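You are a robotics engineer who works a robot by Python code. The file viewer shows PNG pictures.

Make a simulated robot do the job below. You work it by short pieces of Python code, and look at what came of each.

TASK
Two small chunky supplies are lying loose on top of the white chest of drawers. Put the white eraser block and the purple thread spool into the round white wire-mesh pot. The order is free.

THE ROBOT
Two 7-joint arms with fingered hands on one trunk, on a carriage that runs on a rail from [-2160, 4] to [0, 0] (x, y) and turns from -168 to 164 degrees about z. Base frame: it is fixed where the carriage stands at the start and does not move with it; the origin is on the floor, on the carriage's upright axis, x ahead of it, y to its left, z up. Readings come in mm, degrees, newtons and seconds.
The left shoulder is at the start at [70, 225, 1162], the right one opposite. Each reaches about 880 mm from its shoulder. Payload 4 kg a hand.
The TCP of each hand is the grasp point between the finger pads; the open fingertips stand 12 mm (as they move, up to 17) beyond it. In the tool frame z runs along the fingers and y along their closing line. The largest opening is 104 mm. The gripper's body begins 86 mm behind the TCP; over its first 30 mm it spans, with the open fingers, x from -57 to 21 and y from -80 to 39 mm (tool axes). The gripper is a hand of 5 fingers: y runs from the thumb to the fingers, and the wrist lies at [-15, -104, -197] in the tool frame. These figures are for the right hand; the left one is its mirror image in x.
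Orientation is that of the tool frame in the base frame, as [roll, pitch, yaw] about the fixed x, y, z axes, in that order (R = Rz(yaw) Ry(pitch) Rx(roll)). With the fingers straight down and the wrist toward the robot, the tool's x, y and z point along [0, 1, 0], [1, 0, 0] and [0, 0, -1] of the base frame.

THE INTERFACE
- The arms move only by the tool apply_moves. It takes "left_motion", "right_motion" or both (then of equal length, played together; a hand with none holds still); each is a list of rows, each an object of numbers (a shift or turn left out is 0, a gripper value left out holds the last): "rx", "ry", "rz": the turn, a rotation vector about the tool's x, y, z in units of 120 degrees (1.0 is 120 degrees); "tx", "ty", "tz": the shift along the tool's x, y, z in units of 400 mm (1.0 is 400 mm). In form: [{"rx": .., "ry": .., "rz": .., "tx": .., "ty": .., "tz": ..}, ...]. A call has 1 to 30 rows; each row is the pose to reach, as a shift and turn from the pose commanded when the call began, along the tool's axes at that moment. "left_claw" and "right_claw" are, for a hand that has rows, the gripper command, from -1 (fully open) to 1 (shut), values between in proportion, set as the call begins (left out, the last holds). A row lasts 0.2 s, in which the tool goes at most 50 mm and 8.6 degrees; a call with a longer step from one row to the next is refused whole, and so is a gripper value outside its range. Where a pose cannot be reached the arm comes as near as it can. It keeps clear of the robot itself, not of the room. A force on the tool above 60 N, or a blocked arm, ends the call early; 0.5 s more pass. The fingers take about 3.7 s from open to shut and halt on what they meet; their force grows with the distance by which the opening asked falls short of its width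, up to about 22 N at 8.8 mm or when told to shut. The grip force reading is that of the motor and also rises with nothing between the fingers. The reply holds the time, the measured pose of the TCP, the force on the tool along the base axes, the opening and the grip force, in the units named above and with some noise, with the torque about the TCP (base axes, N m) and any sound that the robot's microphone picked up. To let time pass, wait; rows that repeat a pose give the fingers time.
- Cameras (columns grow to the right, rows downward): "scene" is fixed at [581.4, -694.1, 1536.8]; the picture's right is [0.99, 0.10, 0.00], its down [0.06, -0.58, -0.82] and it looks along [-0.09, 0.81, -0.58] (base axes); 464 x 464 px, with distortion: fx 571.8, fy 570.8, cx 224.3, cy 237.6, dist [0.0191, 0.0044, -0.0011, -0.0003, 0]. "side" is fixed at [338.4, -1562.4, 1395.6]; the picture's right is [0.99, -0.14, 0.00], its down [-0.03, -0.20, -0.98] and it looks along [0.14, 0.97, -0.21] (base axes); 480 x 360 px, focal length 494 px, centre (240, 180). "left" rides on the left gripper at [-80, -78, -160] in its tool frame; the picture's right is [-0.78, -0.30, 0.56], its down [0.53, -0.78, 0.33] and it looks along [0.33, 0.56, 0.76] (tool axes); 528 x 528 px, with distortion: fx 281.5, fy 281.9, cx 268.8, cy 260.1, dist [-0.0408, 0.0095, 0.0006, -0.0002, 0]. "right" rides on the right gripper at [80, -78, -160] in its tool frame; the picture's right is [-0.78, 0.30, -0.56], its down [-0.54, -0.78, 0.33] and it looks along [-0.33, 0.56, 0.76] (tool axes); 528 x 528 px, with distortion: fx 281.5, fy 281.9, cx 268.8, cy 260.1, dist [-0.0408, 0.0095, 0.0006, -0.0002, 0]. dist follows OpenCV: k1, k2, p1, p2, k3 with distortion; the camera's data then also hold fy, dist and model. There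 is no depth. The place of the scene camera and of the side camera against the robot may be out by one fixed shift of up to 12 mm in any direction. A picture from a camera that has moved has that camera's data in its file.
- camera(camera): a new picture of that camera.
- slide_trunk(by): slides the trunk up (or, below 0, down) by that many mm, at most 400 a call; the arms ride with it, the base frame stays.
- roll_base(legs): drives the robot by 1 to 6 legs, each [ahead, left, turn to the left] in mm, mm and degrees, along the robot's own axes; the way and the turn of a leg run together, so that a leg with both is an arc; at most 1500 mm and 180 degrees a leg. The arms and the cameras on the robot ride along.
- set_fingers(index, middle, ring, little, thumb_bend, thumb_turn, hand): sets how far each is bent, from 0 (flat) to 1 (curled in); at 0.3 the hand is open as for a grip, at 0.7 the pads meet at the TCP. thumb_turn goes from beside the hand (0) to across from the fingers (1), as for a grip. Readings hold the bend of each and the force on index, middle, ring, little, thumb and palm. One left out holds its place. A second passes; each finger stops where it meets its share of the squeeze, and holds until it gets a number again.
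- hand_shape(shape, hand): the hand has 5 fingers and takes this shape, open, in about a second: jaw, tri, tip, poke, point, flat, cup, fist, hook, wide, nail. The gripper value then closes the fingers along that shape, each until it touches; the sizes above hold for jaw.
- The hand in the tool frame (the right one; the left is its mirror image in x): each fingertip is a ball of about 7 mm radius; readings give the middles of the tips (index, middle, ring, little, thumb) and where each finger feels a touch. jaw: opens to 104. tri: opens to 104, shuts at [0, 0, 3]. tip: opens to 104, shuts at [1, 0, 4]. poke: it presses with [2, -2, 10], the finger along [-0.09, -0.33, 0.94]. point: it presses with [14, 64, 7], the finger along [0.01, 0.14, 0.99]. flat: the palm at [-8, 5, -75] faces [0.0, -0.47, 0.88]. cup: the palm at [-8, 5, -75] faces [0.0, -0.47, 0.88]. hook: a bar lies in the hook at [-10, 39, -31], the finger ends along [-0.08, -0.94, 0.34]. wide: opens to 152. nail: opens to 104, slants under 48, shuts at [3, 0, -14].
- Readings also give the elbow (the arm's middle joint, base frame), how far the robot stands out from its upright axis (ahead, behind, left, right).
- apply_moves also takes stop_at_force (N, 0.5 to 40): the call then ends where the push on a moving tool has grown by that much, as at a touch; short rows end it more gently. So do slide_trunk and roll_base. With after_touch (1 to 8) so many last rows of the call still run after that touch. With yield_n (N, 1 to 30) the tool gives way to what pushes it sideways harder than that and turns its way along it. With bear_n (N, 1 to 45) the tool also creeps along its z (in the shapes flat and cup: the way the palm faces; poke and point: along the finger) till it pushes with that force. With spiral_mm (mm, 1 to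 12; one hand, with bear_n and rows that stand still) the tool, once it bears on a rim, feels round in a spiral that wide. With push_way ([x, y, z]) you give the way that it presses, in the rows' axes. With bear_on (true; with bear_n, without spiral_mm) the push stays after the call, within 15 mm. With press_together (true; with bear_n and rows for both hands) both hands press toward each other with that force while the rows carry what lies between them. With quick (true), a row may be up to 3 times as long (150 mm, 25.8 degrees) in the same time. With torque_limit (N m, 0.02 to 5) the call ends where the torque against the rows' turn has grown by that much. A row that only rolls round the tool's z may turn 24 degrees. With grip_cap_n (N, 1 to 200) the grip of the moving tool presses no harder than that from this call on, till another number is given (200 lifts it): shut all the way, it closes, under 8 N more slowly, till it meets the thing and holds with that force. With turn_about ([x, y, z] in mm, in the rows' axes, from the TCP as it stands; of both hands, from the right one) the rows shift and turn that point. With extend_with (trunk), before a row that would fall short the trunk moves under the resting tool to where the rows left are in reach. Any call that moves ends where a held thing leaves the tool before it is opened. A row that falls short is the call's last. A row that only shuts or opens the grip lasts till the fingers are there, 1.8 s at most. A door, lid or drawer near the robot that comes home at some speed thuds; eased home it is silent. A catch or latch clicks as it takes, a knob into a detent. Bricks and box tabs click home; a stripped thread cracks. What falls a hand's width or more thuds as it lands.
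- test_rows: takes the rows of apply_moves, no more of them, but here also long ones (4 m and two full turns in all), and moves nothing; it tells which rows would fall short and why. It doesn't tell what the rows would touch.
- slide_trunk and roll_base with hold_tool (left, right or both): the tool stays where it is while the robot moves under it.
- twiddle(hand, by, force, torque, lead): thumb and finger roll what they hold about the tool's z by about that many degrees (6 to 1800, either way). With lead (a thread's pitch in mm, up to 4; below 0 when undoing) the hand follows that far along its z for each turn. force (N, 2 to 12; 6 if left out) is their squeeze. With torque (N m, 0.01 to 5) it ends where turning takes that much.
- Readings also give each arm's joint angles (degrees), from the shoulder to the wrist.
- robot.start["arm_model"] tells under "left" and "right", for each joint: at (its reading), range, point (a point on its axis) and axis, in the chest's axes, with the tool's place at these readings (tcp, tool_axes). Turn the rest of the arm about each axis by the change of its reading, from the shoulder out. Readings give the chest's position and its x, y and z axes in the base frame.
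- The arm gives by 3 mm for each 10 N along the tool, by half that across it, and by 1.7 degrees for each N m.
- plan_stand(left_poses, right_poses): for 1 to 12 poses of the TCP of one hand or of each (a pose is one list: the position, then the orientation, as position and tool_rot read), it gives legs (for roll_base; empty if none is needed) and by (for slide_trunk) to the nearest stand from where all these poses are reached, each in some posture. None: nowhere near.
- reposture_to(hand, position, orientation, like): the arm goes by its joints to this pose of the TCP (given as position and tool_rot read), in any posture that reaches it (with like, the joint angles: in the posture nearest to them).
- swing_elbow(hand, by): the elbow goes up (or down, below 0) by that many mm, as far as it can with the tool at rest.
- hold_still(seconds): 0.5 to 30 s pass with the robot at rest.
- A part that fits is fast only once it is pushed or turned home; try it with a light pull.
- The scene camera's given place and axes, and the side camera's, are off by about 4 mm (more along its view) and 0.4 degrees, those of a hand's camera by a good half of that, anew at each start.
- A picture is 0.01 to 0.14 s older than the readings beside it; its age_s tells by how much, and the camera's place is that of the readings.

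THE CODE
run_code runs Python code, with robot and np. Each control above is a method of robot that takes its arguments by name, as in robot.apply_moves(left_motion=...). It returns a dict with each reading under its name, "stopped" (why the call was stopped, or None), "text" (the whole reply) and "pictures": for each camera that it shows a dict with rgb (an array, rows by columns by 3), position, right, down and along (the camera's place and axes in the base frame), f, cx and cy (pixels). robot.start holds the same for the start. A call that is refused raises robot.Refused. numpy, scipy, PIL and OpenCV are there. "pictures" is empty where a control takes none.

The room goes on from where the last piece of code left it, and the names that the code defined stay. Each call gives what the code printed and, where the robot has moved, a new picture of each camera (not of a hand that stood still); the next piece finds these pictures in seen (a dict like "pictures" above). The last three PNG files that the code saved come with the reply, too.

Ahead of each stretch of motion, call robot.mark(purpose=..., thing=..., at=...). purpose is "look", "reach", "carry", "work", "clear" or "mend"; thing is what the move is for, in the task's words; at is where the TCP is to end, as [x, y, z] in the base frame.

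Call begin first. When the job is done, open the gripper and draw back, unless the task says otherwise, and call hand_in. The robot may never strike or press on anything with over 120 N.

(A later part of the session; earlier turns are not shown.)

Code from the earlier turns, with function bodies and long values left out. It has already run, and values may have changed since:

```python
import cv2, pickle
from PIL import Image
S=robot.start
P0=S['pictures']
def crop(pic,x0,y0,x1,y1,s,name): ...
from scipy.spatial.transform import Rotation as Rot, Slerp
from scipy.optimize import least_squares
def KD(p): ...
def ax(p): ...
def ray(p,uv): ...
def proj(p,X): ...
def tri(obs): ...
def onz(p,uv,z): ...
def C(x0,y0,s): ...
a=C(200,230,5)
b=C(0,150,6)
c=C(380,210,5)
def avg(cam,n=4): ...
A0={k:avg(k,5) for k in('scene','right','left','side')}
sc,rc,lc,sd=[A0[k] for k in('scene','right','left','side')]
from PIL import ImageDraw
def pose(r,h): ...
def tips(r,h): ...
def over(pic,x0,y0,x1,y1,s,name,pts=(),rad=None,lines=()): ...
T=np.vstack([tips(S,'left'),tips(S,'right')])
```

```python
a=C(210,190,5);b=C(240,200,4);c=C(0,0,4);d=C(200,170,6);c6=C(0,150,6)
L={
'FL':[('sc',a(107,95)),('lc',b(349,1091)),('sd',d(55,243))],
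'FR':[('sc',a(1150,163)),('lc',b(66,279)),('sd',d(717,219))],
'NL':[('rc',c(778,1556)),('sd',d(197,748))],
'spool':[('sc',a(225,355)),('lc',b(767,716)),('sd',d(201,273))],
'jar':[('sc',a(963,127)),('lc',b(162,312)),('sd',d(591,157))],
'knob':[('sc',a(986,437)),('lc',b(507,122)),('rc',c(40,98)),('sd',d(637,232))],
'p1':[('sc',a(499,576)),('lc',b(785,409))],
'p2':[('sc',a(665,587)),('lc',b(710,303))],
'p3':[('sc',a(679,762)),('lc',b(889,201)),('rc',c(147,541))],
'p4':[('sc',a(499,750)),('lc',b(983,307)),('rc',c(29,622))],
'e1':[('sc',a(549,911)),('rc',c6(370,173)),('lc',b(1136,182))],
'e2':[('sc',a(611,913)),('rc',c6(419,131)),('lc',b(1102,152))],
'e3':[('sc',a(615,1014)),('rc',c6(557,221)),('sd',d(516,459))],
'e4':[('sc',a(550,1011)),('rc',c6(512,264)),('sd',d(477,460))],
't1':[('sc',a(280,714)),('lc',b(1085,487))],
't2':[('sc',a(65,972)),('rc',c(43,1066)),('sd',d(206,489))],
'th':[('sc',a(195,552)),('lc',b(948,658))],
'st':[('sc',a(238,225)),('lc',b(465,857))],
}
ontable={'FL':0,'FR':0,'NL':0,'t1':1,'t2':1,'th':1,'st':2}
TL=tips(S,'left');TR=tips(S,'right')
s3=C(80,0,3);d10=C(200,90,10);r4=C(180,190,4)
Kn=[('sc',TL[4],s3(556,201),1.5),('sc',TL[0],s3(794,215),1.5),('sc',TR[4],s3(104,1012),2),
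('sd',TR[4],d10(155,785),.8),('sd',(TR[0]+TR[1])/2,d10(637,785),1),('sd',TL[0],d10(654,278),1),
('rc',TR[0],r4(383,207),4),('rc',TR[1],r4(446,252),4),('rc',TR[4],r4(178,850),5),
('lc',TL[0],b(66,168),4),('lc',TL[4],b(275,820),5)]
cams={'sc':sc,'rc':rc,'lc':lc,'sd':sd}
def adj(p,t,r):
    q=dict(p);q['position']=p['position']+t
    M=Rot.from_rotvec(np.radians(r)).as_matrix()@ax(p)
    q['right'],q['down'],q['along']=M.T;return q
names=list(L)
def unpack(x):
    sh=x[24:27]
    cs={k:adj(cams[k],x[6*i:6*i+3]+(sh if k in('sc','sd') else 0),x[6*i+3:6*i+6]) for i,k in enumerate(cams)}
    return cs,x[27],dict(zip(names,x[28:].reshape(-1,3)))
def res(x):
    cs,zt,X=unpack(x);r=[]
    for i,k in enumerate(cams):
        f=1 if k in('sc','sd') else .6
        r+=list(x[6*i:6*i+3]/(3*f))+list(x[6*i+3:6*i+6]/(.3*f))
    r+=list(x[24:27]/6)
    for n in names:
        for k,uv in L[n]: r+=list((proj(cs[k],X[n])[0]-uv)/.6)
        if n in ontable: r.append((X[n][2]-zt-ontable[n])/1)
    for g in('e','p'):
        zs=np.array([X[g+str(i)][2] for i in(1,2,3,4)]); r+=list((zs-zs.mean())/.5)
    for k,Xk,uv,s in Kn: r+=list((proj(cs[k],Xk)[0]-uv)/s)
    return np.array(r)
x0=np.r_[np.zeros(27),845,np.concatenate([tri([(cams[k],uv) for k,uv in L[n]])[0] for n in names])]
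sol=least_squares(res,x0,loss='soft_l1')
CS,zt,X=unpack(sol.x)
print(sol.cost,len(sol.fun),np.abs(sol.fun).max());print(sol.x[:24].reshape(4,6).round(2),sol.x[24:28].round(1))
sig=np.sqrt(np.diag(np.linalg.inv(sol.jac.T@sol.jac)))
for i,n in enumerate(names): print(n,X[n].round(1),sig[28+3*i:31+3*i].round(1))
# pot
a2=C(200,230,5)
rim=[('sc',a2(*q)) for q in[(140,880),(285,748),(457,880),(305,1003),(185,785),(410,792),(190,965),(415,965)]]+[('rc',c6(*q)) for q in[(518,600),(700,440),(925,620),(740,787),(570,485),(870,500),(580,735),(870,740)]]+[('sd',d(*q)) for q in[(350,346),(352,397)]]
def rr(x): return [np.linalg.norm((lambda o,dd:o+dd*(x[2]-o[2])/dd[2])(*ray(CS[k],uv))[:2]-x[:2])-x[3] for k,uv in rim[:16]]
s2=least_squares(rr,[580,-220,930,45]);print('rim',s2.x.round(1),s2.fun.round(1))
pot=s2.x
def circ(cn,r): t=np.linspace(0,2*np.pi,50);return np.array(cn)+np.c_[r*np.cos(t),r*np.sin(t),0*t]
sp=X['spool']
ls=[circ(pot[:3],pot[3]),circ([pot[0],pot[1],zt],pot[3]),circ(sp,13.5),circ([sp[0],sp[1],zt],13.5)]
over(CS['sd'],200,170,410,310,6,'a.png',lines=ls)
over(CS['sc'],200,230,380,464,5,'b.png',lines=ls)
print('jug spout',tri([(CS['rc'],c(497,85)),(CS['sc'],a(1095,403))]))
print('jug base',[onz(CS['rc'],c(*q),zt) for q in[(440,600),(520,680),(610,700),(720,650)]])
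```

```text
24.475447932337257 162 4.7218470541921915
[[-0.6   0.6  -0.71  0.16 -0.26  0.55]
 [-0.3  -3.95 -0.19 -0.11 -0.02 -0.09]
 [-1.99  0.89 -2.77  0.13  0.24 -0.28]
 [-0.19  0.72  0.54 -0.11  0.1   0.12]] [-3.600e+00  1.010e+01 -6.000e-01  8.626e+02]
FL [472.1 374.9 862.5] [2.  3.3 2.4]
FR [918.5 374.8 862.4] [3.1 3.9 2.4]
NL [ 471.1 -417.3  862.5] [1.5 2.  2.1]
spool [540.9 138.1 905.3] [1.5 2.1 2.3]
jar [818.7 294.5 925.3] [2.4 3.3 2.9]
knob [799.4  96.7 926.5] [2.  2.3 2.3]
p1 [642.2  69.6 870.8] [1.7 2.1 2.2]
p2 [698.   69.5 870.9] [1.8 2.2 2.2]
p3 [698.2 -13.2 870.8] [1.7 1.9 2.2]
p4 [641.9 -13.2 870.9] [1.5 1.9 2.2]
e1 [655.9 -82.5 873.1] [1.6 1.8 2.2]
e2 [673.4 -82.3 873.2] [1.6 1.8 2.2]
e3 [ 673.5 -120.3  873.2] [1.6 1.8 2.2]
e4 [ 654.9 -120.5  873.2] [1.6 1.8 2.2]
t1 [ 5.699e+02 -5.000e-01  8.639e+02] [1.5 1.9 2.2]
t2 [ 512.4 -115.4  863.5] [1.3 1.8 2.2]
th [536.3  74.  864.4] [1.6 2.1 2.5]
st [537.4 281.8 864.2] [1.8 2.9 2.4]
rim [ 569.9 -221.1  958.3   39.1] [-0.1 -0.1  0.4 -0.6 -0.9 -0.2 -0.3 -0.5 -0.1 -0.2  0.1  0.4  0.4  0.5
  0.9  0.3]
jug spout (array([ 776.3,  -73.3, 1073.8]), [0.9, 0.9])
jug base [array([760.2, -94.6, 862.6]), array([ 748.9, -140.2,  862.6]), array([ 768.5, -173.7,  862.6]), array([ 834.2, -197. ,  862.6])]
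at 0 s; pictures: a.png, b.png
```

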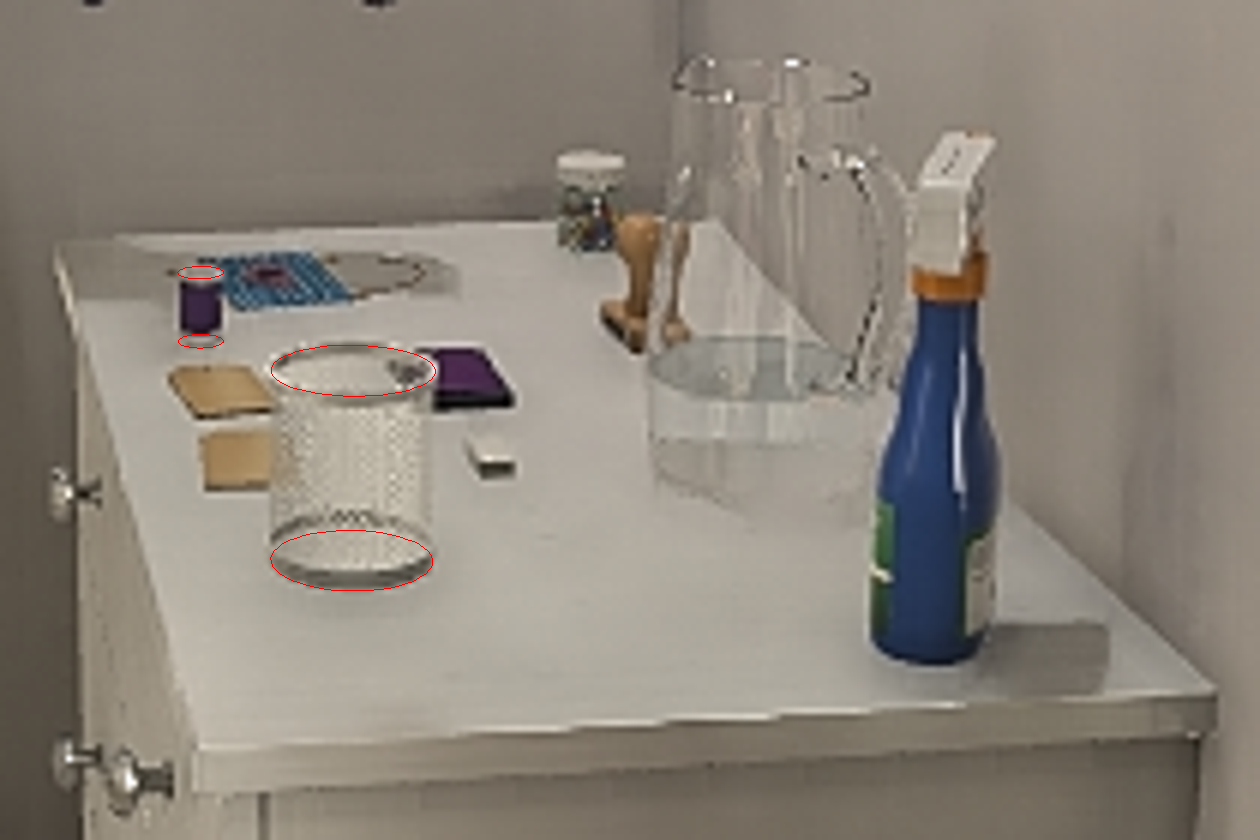

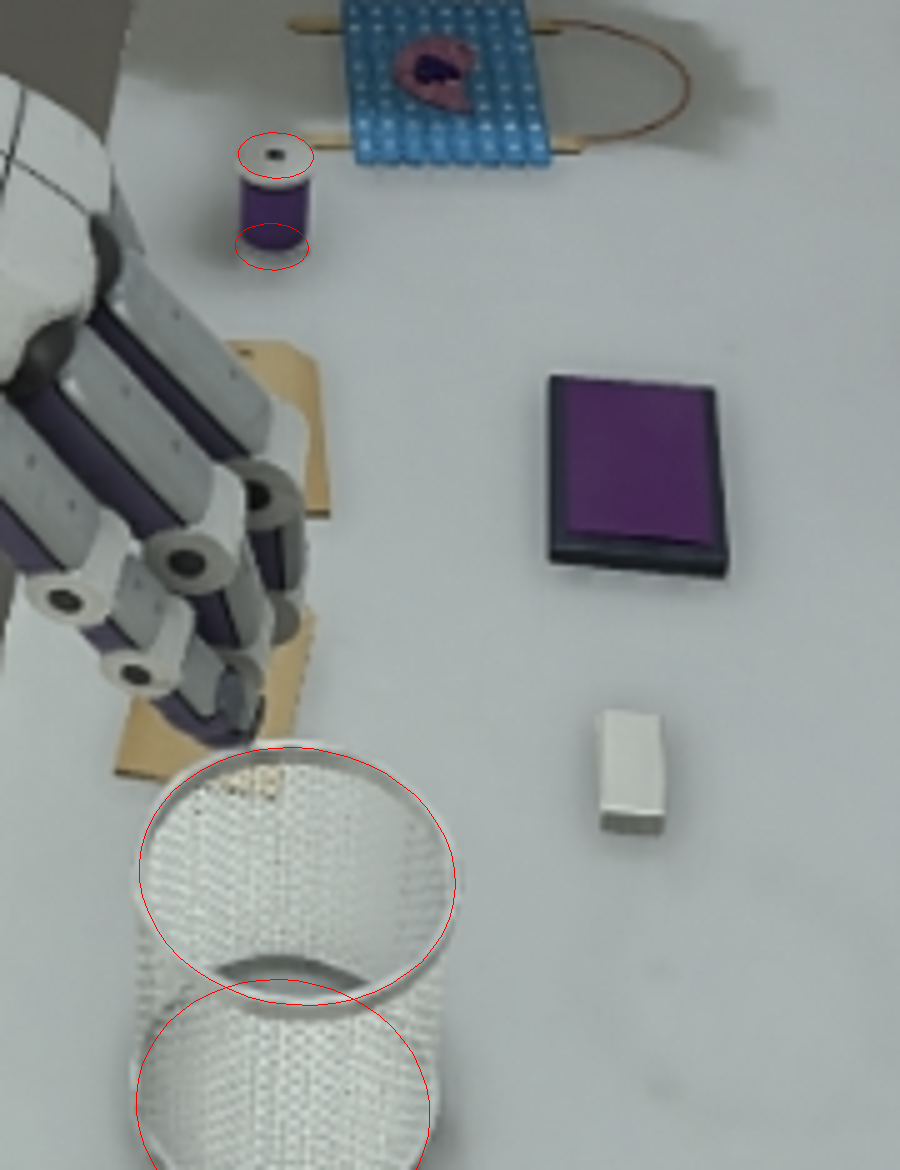

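```python
Rd=np.array([[0,1,0],[1,0,0],[0,0,-1.]])
cmd={'p':np.array([497.6,-330.7,1168.]),'R':Rd.copy()}
def Rz(a): return Rot.from_euler('z',a,degrees=True).as_matrix()
def rows_for(ps,Rs):
    out=[]
    for p,R in zip(ps,Rs):
        t=cmd['R'].T@(np.array(p,float)-cmd['p'])/400
        r=np.degrees(Rot.from_matrix(cmd['R'].T@R).as_rotvec())/120
        out.append(dict(zip(('tx','ty','tz','rx','ry','rz'),map(float,np.r_[t,r]))))
    return out
def bez(ctrl,R1=None,step=38,n=None):
    from math import comb
    Pn=np.array([cmd['p']]+[np.array(q,float) for q in ctrl]);m=len(Pn)-1
    t=np.linspace(0,1,400)[:,None]
    B=sum(comb(m,i)*t**i*(1-t)**(m-i)*Pn[i] for i in range(m+1))
    s=np.r_[0,np.cumsum(np.linalg.norm(np.diff(B,axis=0),axis=1))]
    R1=cmd['R'] if R1 is None else R1
    ang=np.degrees(Rot.from_matrix(cmd['R'].T@R1).magnitude())
    if n is None: n=int(max(2,np.ceil(1.5*s[-1]/step),np.ceil(1.5*ang/8)))
    u=np.arange(1,n+1)/n;e=3*u**2-2*u**3
    ps=np.array([np.interp(e*s[-1],s,B[:,i]) for i in range(3)]).T
    Rs=Slerp([0,1],Rot.from_matrix([cmd['R'],R1]))(e.clip(0,1)).as_matrix()
    return ps,Rs
def show(r,h='right'):
    print('stopped:',r['stopped'],'t',r['t'])
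    for k in r:
        if k.startswith(h) or 'sound' in k or 'heard' in k: print(' ',k,r[k])
def claw(w): return float(1-2*w/104)
def go(ps,Rs,**kw):
    global last
    last=robot.apply_moves(right_motion=rows_for(ps,Rs),**kw)
    if last['stopped']: cmd['p'],_=pose(last,'right'); cmd['R']=Rs[-1]
    else: cmd['p'],cmd['R']=np.array(ps[-1],float),Rs[-1]
    show(last);return last
E=np.mean([X['e%d'%i] for i in(1,2,3,4)],0);print(E)
for yaw in(0,20,35):
    ps=[[664,-102,930],[664,-102,875],[664,-102,1000],[570,-221,1000],[570,-221,935],[570,-221,1000],[541,138,960],[541,138,895],[541,138,1020],[570,-221,1020],[570,-221,935]]
    Rs=[Rd]*6+[Rz(yaw)@Rd]*3+[Rd]*2
    print(yaw,robot.test_rows(right_motion=rows_for(ps,Rs))['text'])
```

```text
[ 664.4320551  -101.40079948  873.16814976]
0 every row is in reach
right fingertips at the last pose, as now bent (base frame): [[628.0, -215.0, 932.0], [629.0, -232.0, 931.0], [629.0, -249.0, 935.0], [627.0, -264.0, 954.0], [511.0, -221.0, 933.0]]
20 every row is in reach
right fingertips at the last pose, as now bent (base frame): [[628.0, -215.0, 932.0], [629.0, -232.0, 931.0], [629.0, -249.0, 935.0], [627.0, -264.0, 954.0], [511.0, -221.0, 933.0]]
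35 every row is in reach
right fingertips at the last pose, as now bent (base frame): [[628.0, -215.0, 932.0], [629.0, -232.0, 931.0], [629.0, -249.0, 935.0], [627.0, -264.0, 954.0], [511.0, -221.0, 933.0]]
at 0 s; pictures: scene, side
```

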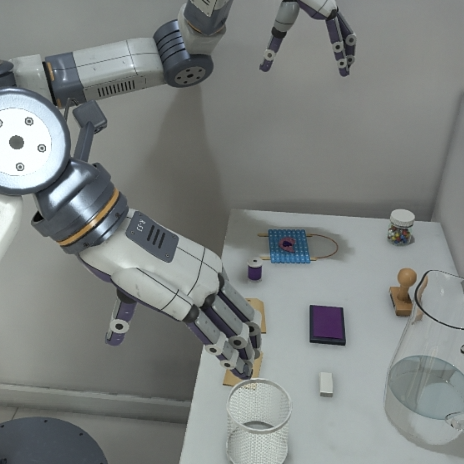

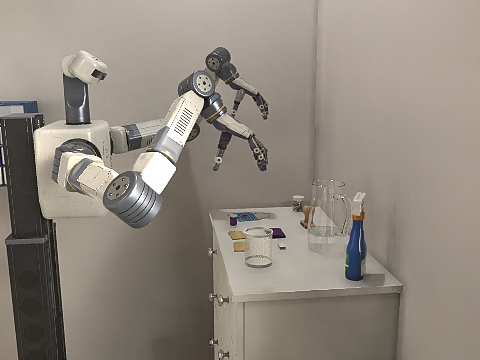

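```python
robot.mark(purpose='reach',thing='white eraser block',at=[664,-102,910])
r=robot.hand_shape(shape='tip',hand='right');print(r['right_fingertips'])
r=go(*bez([[610,-150,1110],[664,-102,1030],[664,-102,910]],step=44),right_claw=claw(34))
print(tips(r,'right').round(1))
```

```text
[[0.4, 57.9, 3.3], [-9.1, -3.8, -42.5], [-24.9, -8.1, -50.1], [-35.6, -9.2, -54.9], [0.5, -58.8, 1.7]]
stopped: None t 4.3
  right_position [664.2, -102.0, 910.8]
  right_tool_rot [-180.0, 0.0, 90.0]
  right_wrist_force [0.7, 0.6, -0.8]
  right_ft_torque [0.0, 0.01, 0.01]
  right_width 33.9
  right_grasp_force 0.1
  right_shape tip
  right_bend [0.57, 0.93, 0.95, 0.96, 0.58, 1.0]
  right_finger forces [0.0, 0.0, 0.0, 0.0, 0.0, 0.0]
  right_fingertips [[-0.6, 23.7, 3.9], [-9.4, -4.3, -46.5], [-24.6, -7.2, -55.5], [-37.0, -9.0, -62.4], [0.1, -24.7, 3.0]]
  right_joint angles [68.3, 27.1, -67.3, 87.6, -140.1, 79.0, -125.3]
  right_elbow [364.0, -365.6, 1053.5]
  right joints allow a turn about the tool's z of [110.0, -40.0]
[[ 687.9 -102.6  906.9]
 [ 659.9 -111.4  957.3]
 [ 657.  -126.6  966.3]
 [ 655.2 -139.   973.2]
 [ 639.5 -101.9  907.8]]
at 4 s; pictures: scene, right, side
```

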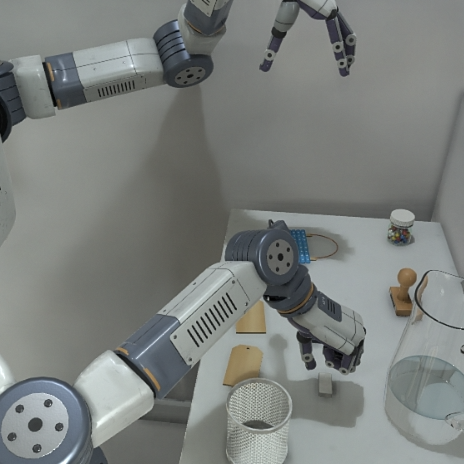

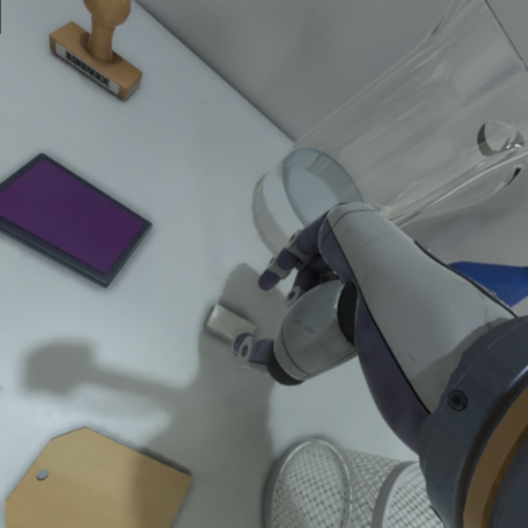

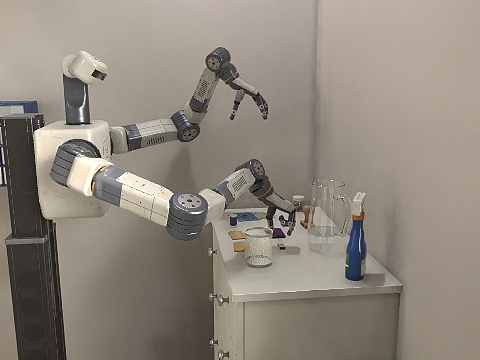

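```python
def fix(p,k):
    q=dict(CS[k]);q['rgb']=p['rgb'];return q
def fixr(p,R=None):
    R=cmd['R'] if R is None else R
    M=R@Rd.T
    return adj(p,M@sol.x[6:9],M@sol.x[9:12])
A1={k:avg(k,4) for k in('scene','right','side')};r1=r
eb=[np.array([X['e%d'%i] for i in(1,2,3,4,1)])];pb=[np.array([X['p%d'%i] for i in(1,2,3,4,1)])]
T=tips(r,'right')[[0,4]]
over(fixr(A1['right']),0,140,320,500,4,'a.png',list(T),7,lines=eb+pb+[circ(X['th'],2),circ(X['t1'],2)])
over(fix(A1['scene'],'sc'),280,300,380,410,9,'b.png',T,7,lines=eb)
over(fix(A1['side'],'sd'),235,180,315,275,11,'c.png',T,7,lines=eb)
```

```text
scene [ 581.4 -694.1 1536.8] [0. 0. 0.]
right [ 585.8  -21.4 1070.3] [0. 0. 0.]
side [  338.4 -1562.4  1395.6] [0. 0. 0.]
at 4 s; pictures: a.png, b.png, c.png
```

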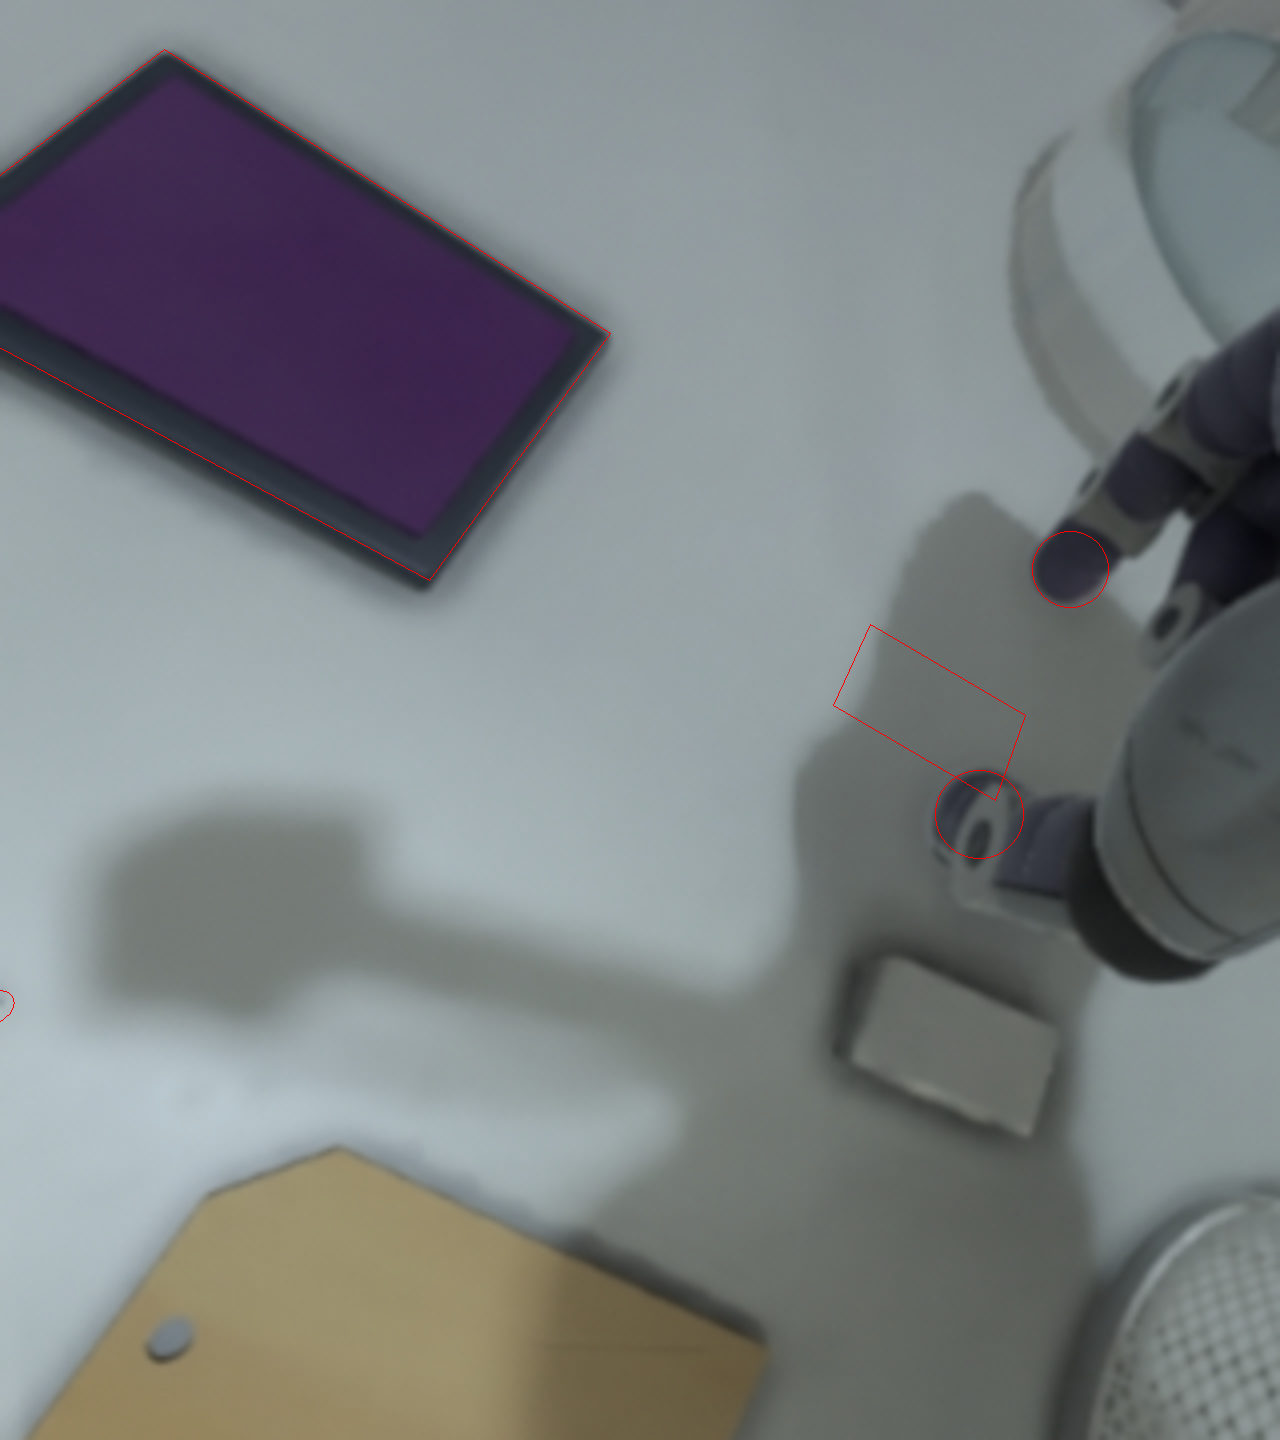

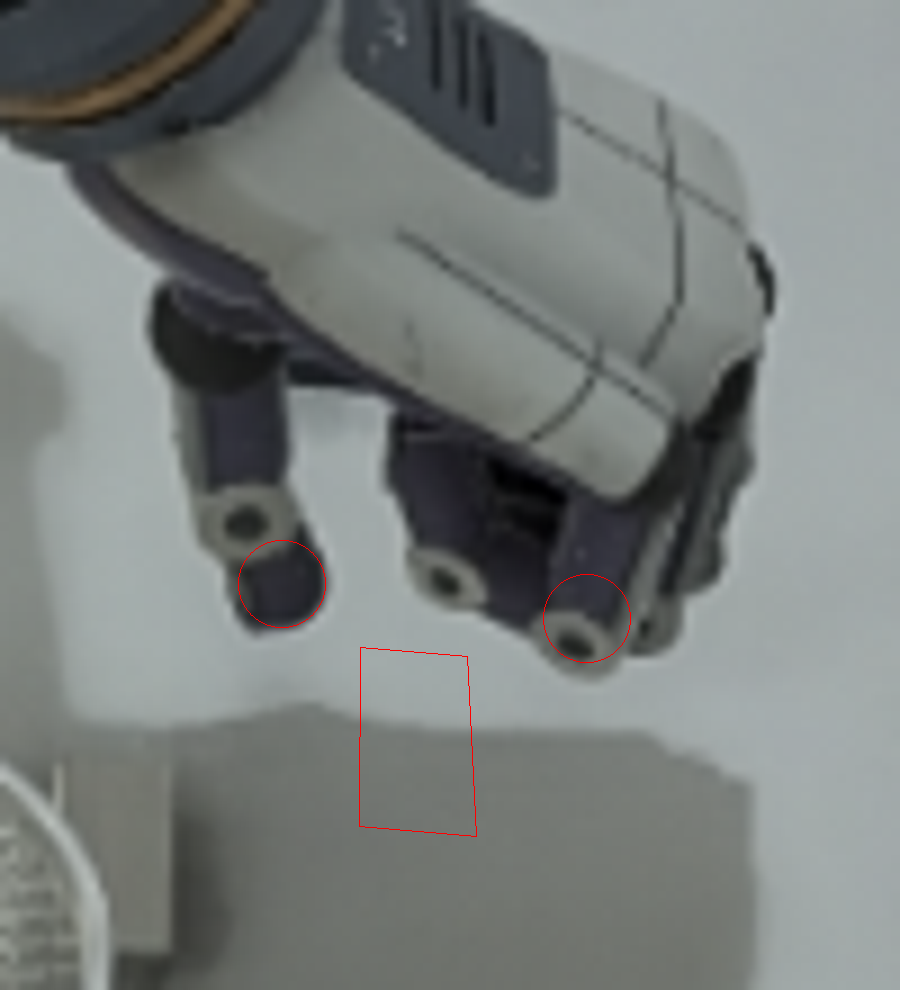

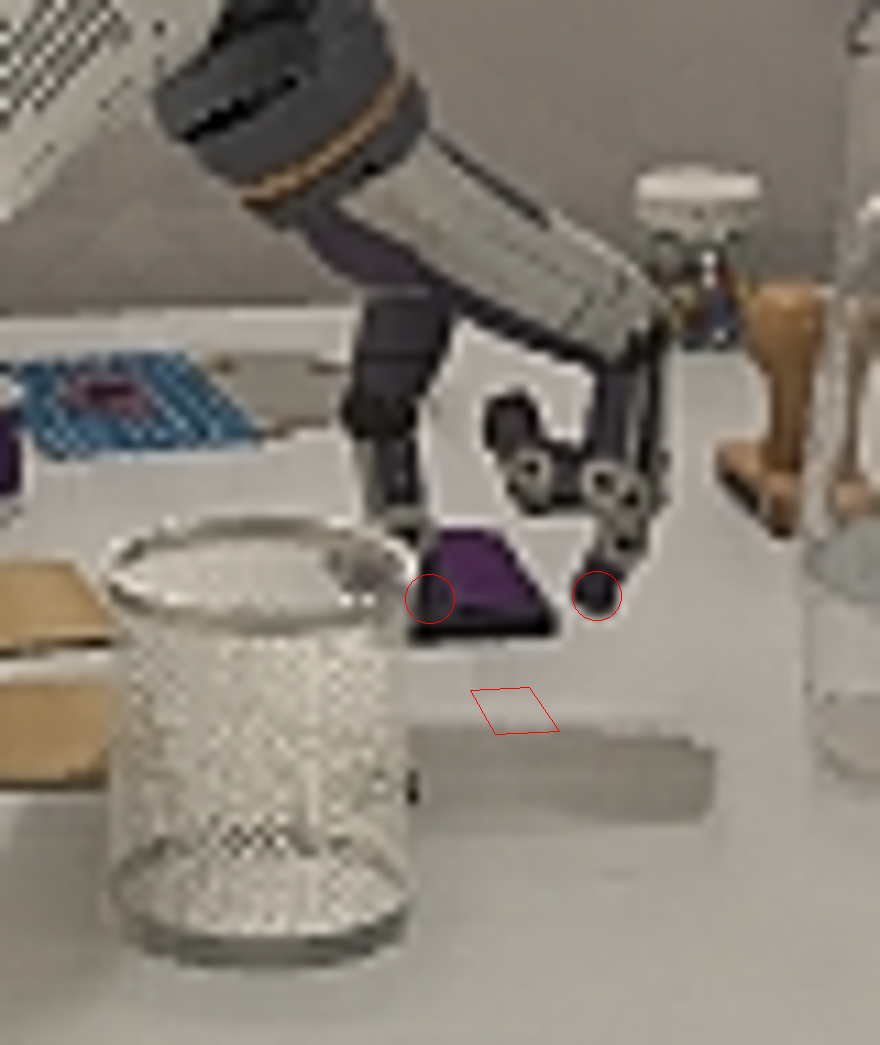

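```python
A2={k:avg(k,3) for k in('scene','right','side','left')}
rc2=fixr(A2['right']);sc2=fix(A2['scene'],'sc');sd2=fix(A2['side'],'sd')
q=C(0,140,4)
en=np.array([onz(rc2,q(*u),873.2) for u in[(853,1058),(890,955),(1060,1030),(1031,1137)]]);print(en,en.mean(0))
print('scene',[onz(sc2,C(280,300,9)(*u),873.2) for u in[(55,762),(172,765),(172,950)]])
over(rc2,180,350,300,450,8,'a.png',lines=[en[[0,1,2,3,0]]])
over(sc2,190,190,464,464,4,'b.png',lines=ls+[en[[0,1,2,3,0]]])
over(fix(A2['left'],'lc'),240,200,528,480,3,'c.png',lines=ls[2:])
print(robot.camera(camera='right')['text'])
```

```text
scene [ 581.4 -694.1 1536.8] [0. 0. 0.]
right [ 585.8  -21.4 1070.3] [0. 0. 0.]
side [  338.4 -1562.4  1395.6] [0. 0. 0.]
left [ 524.8   92.9 1409.9] [0. 0. 0.]
[[ 603.6 -111.5  873.2]
 [ 621.  -111.1  873.2]
 [ 621.7 -149.5  873.2]
 [ 603.1 -149.9  873.2]] [ 612.35 -130.5   873.2 ]
scene [array([ 605.6, -113.1,  873.2]), array([ 624.7, -111.5,  873.2]), array([ 625. , -148.7,  873.2])]
taken
at 4 s; pictures: a.png, b.png, c.png
```

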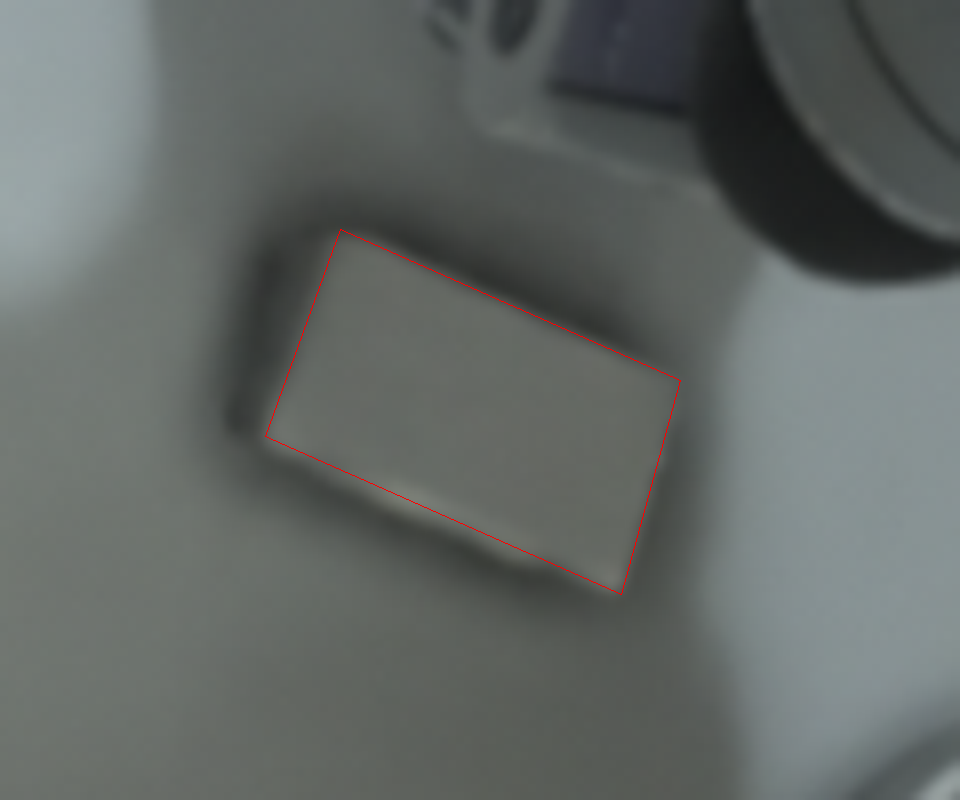

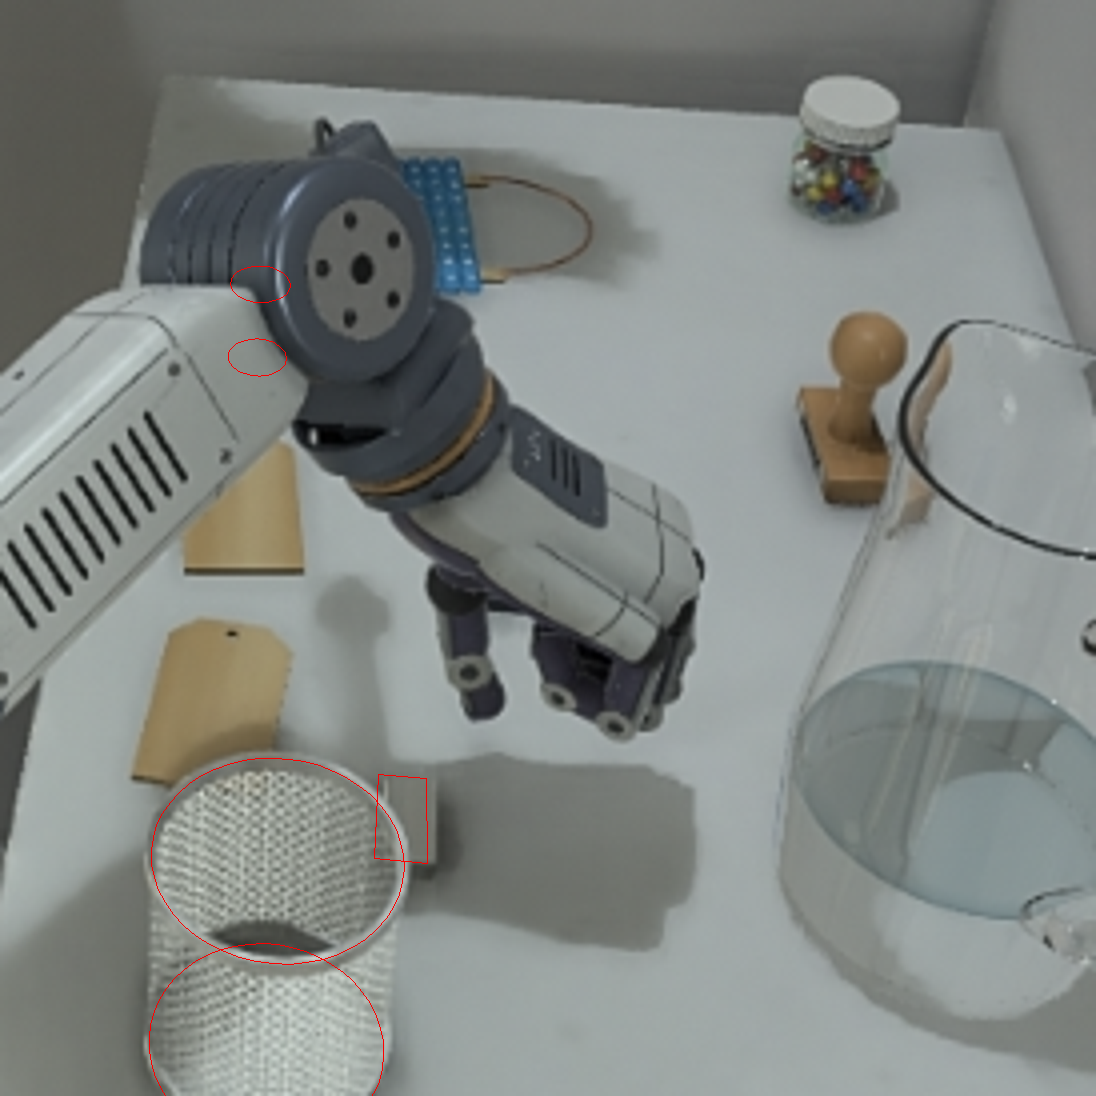

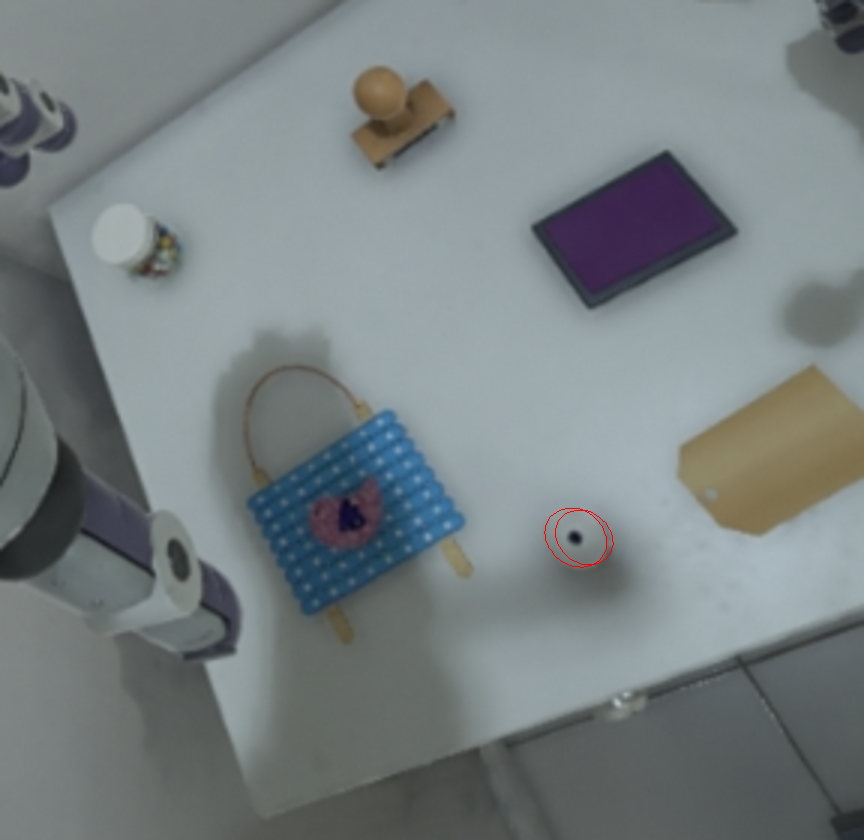

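```python
def Rx(a): return Rot.from_euler('x',a,degrees=True).as_matrix()
RL=Rx(-15)@Rd
print(robot.test_rows(right_motion=rows_for([[613,-131,892],[613,-131,873],[613,-131,990],[570,-221,990],[570,-221,945]],[RL]*5))['text'])
robot.mark(purpose='reach',thing='white eraser block',at=[613,-131,874])
r=go(*bez([[630,-121,916],[613,-131,912],[613,-131,891]],RL,n=7))
print(tips(r,'right').round(1))
def look(n=3,cams=('scene','right','side')):
    A={k:avg(k,n) for k in cams}
    return fix(A['scene'],'sc'),fixr(A['right']),fix(A['side'],'sd')
s_,r_,d_=look()
T=tips(r,'right')[[0,4]]
eb=[en[[0,1,2,3,0]]]
over(r_,160,220,400,528,4,'a.png',list(T),7,lines=eb)
over(s_,210,280,350,464,6,'b.png',T,7,lines=eb+ls[:1])
```

```text
every row is in reach
right fingertips at the last pose, as now bent (base frame): [[594.0, -222.0, 941.0], [566.0, -218.0, 993.0], [563.0, -231.0, 1005.0], [561.0, -241.0, 1015.0], [545.0, -222.0, 942.0]]
stopped: None t 6.3
  right_position [613.5, -130.3, 892.1]
  right_tool_rot [179.8, 15.0, 90.0]
  right_wrist_force [0.2, 0.2, -1.0]
  right_ft_torque [0.02, 0.01, 0.02]
  right_width 33.9
  right_grasp_force 0.1
  right_shape tip
  right_bend [0.57, 0.93, 0.95, 0.96, 0.58, 1.0]
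  right_finger forces [0.0, 0.1, 0.1, 0.0, 0.0, 0.1]
  right_fingertips [[-0.6, 23.7, 3.9], [-9.4, -4.3, -46.5], [-24.6, -7.2, -55.5], [-37.0, -9.0, -62.4], [0.1, -24.7, 3.0]]
  right_joint angles [68.0, 29.3, -74.0, 98.0, -147.8, 91.5, -123.3]
  right_elbow [356.5, -374.8, 1049.9]
  right joints allow a turn about the tool's z of [130.0, -40.0]
[[ 637.2 -131.9  888.6]
 [ 609.  -127.3  939.4]
 [ 606.1 -139.7  952.1]
 [ 604.3 -149.9  961.9]
 [ 588.8 -131.   889.1]]
scene [ 581.4 -694.1 1536.8] [0. 0. 0.]
right [ 535.3  -11.2 1025.9] [0. 0. 0.]
side [  338.4 -1562.4  1395.6] [0. 0. 0.]
at 6 s; pictures: scene, right, side, a.png, b.png
```

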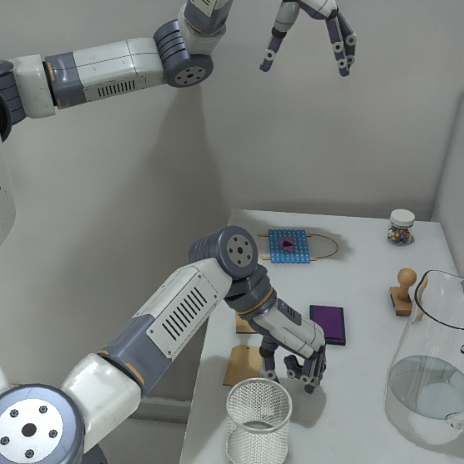

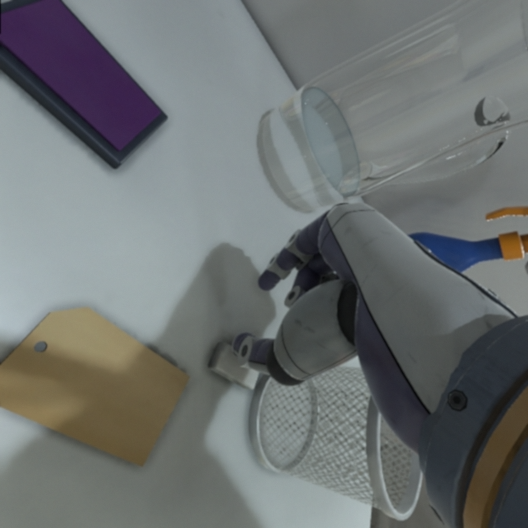

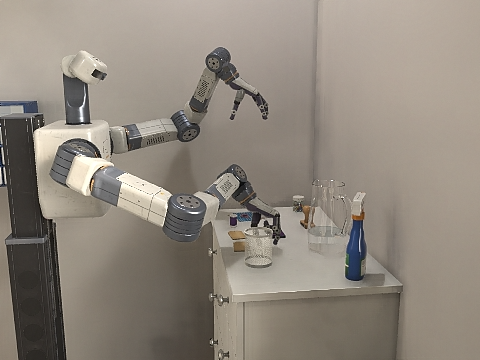

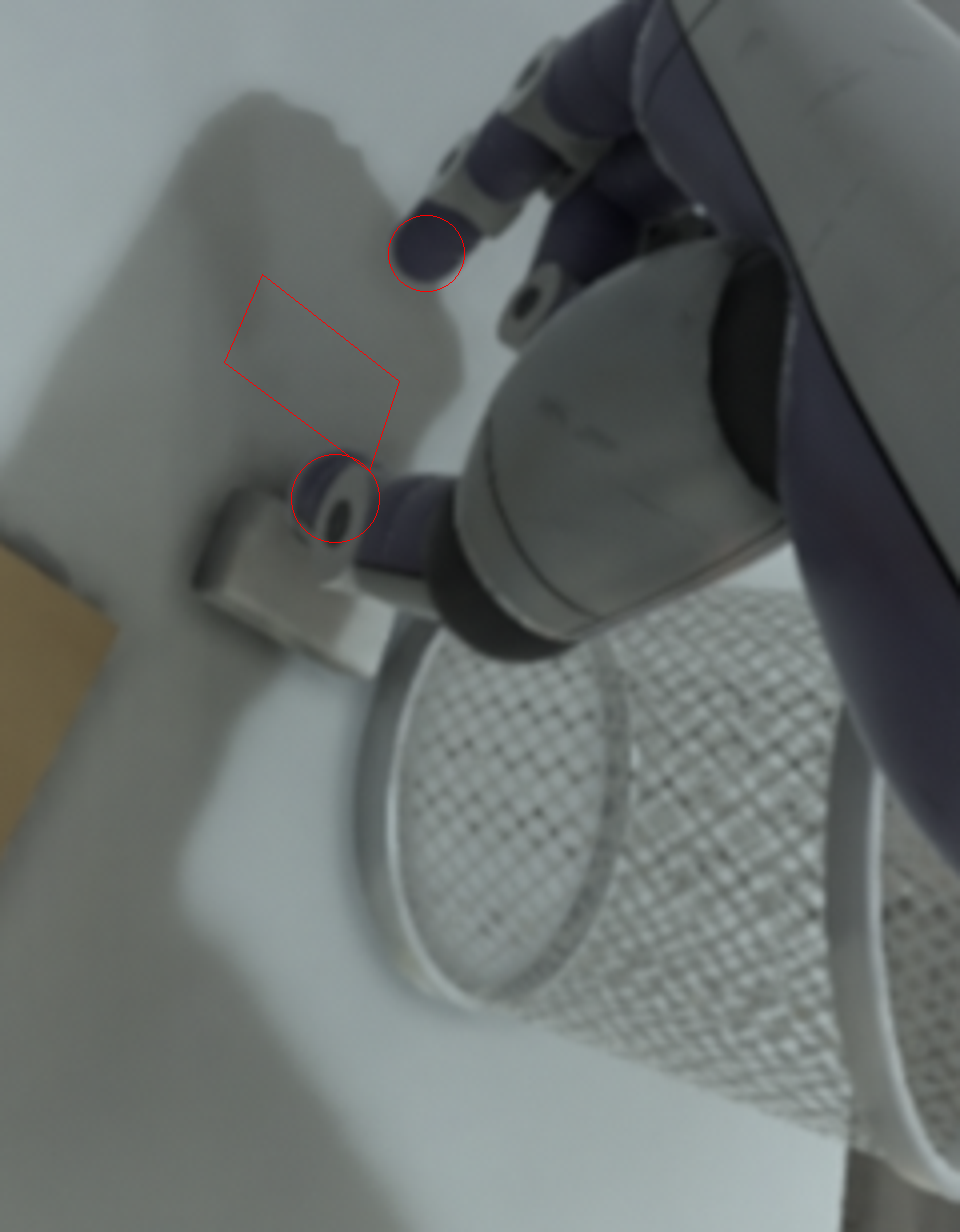

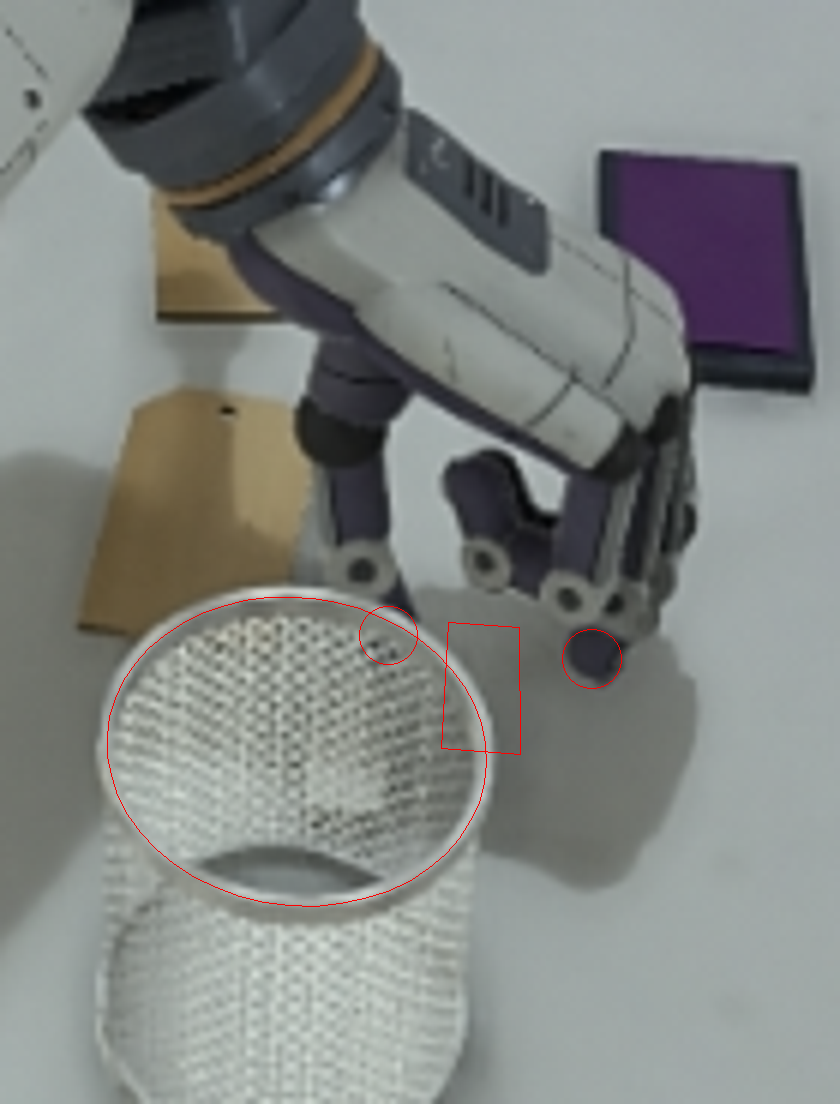

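```python
q=C(160,220,4)
print([onz(r_,q(*u),873.2) for u in[(213,585),(255,492),(378,668)]])
rA=r_
s_,r_,d_=look()
print('diff',np.abs(r_['rgb']-rA['rgb'])[320:420,190:290].mean())
over(r_,170,300,310,480,6,'a.png')
h=robot.hold_still(seconds=2);print(h['text'])
rB=r_
s_,r_,d_=look()
print('diff',np.abs(r_['rgb']-rB['rgb'])[320:420,190:290].mean())
over(r_,170,300,310,480,6,'b.png')
over(d_,225,200,305,280,10,'c.png',lines=ls[:2])
```

```text
[array([ 571.9, -126.6,  873.2]), array([ 588.2, -127.4,  873.2]), array([ 573.6, -167.3,  873.2])]
scene [ 581.4 -694.1 1536.8] [0. 0. 0.]
right [ 535.3  -11.2 1025.9] [0. 0. 0.]
side [  338.4 -1562.4  1395.6] [0. 0. 0.]
diff 1.4695222222222222
t: 8.3
left_position: [600.8, 173.9, 1249.7]
left_tool_rot: [-179.9, 0.0, 90.0]
left_wrist_force: [-0.9, 0.4, -0.4]
left_mean force: [-0.1, 0.01, 0.2]
left_ft_torque: [-0.03, 0.01, -0.01]
left_width: 103.7
left_grasp_force: 0.0
left_shape: jaw
left_bend: [0.3, 0.3, 0.3, 0.3, 0.3, 0.97]
left_finger forces: [0.0, 0.0, 0.0, 0.1, 0.0, 0.1]
left_fingertips: [[-6.5, 58.1, 3.1], [10.4, 59.2, 4.3], [27.9, 60.2, -0.3], [43.0, 57.3, -19.1], [-0.1, -59.1, 2.9]]
left_joint angles: [94.8, 25.8, -42.4, 85.0, 55.0, -115.2, 38.7]
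left_elbow: [381.4, 362.1, 1201.8]
right_position: [613.4, -130.4, 892.1]
right_tool_rot: [179.8, 15.0, 90.0]
right_wrist_force: [-0.8, -0.2, 0.1]
right_mean force: [0.07, -0.17, 0.15]
right_ft_torque: [0.02, 0.0, -0.02]
right_width: 33.9
right_grasp_force: 0.1
right_shape: tip
right_bend: [0.57, 0.93, 0.95, 0.96, 0.58, 1.0]
right_finger forces: [0.0, 0.1, 0.1, 0.1, 0.0, 0.1]
right_fingertips: [[-0.6, 23.7, 3.9], [-9.4, -4.3, -46.5], [-24.6, -7.2, -55.5], [-37.0, -9.0, -62.4], [0.1, -24.7, 3.0]]
right_joint angles: [68.0, 29.3, -73.9, 98.0, -147.8, 91.5, -123.3]
right_elbow: [356.5, -374.8, 1049.9]
trunk travel left (down, up): [-657.0, 283.0]
robot x, y, heading: [-1.0, -3.3, -0.1]
stands out: [676.0, 2381.0, 441.0, 446.0]
chest position: [-0.7, 1.4, 1161.8]
chest axes: [[1.0, 0.0, 0.0], [0.0, 1.0, 0.0], [0.0, 0.0, 1.0]]
scene [ 581.4 -694.1 1536.8] [0. 0. 0.]
right [ 535.3  -11.3 1026. ] [0. 0. 0.]
side [  338.4 -1562.4  1395.6] [0. 0. 0.]
diff 0.7024444444444444
at 8 s; pictures: scene, side, a.png, b.png, c.png
```

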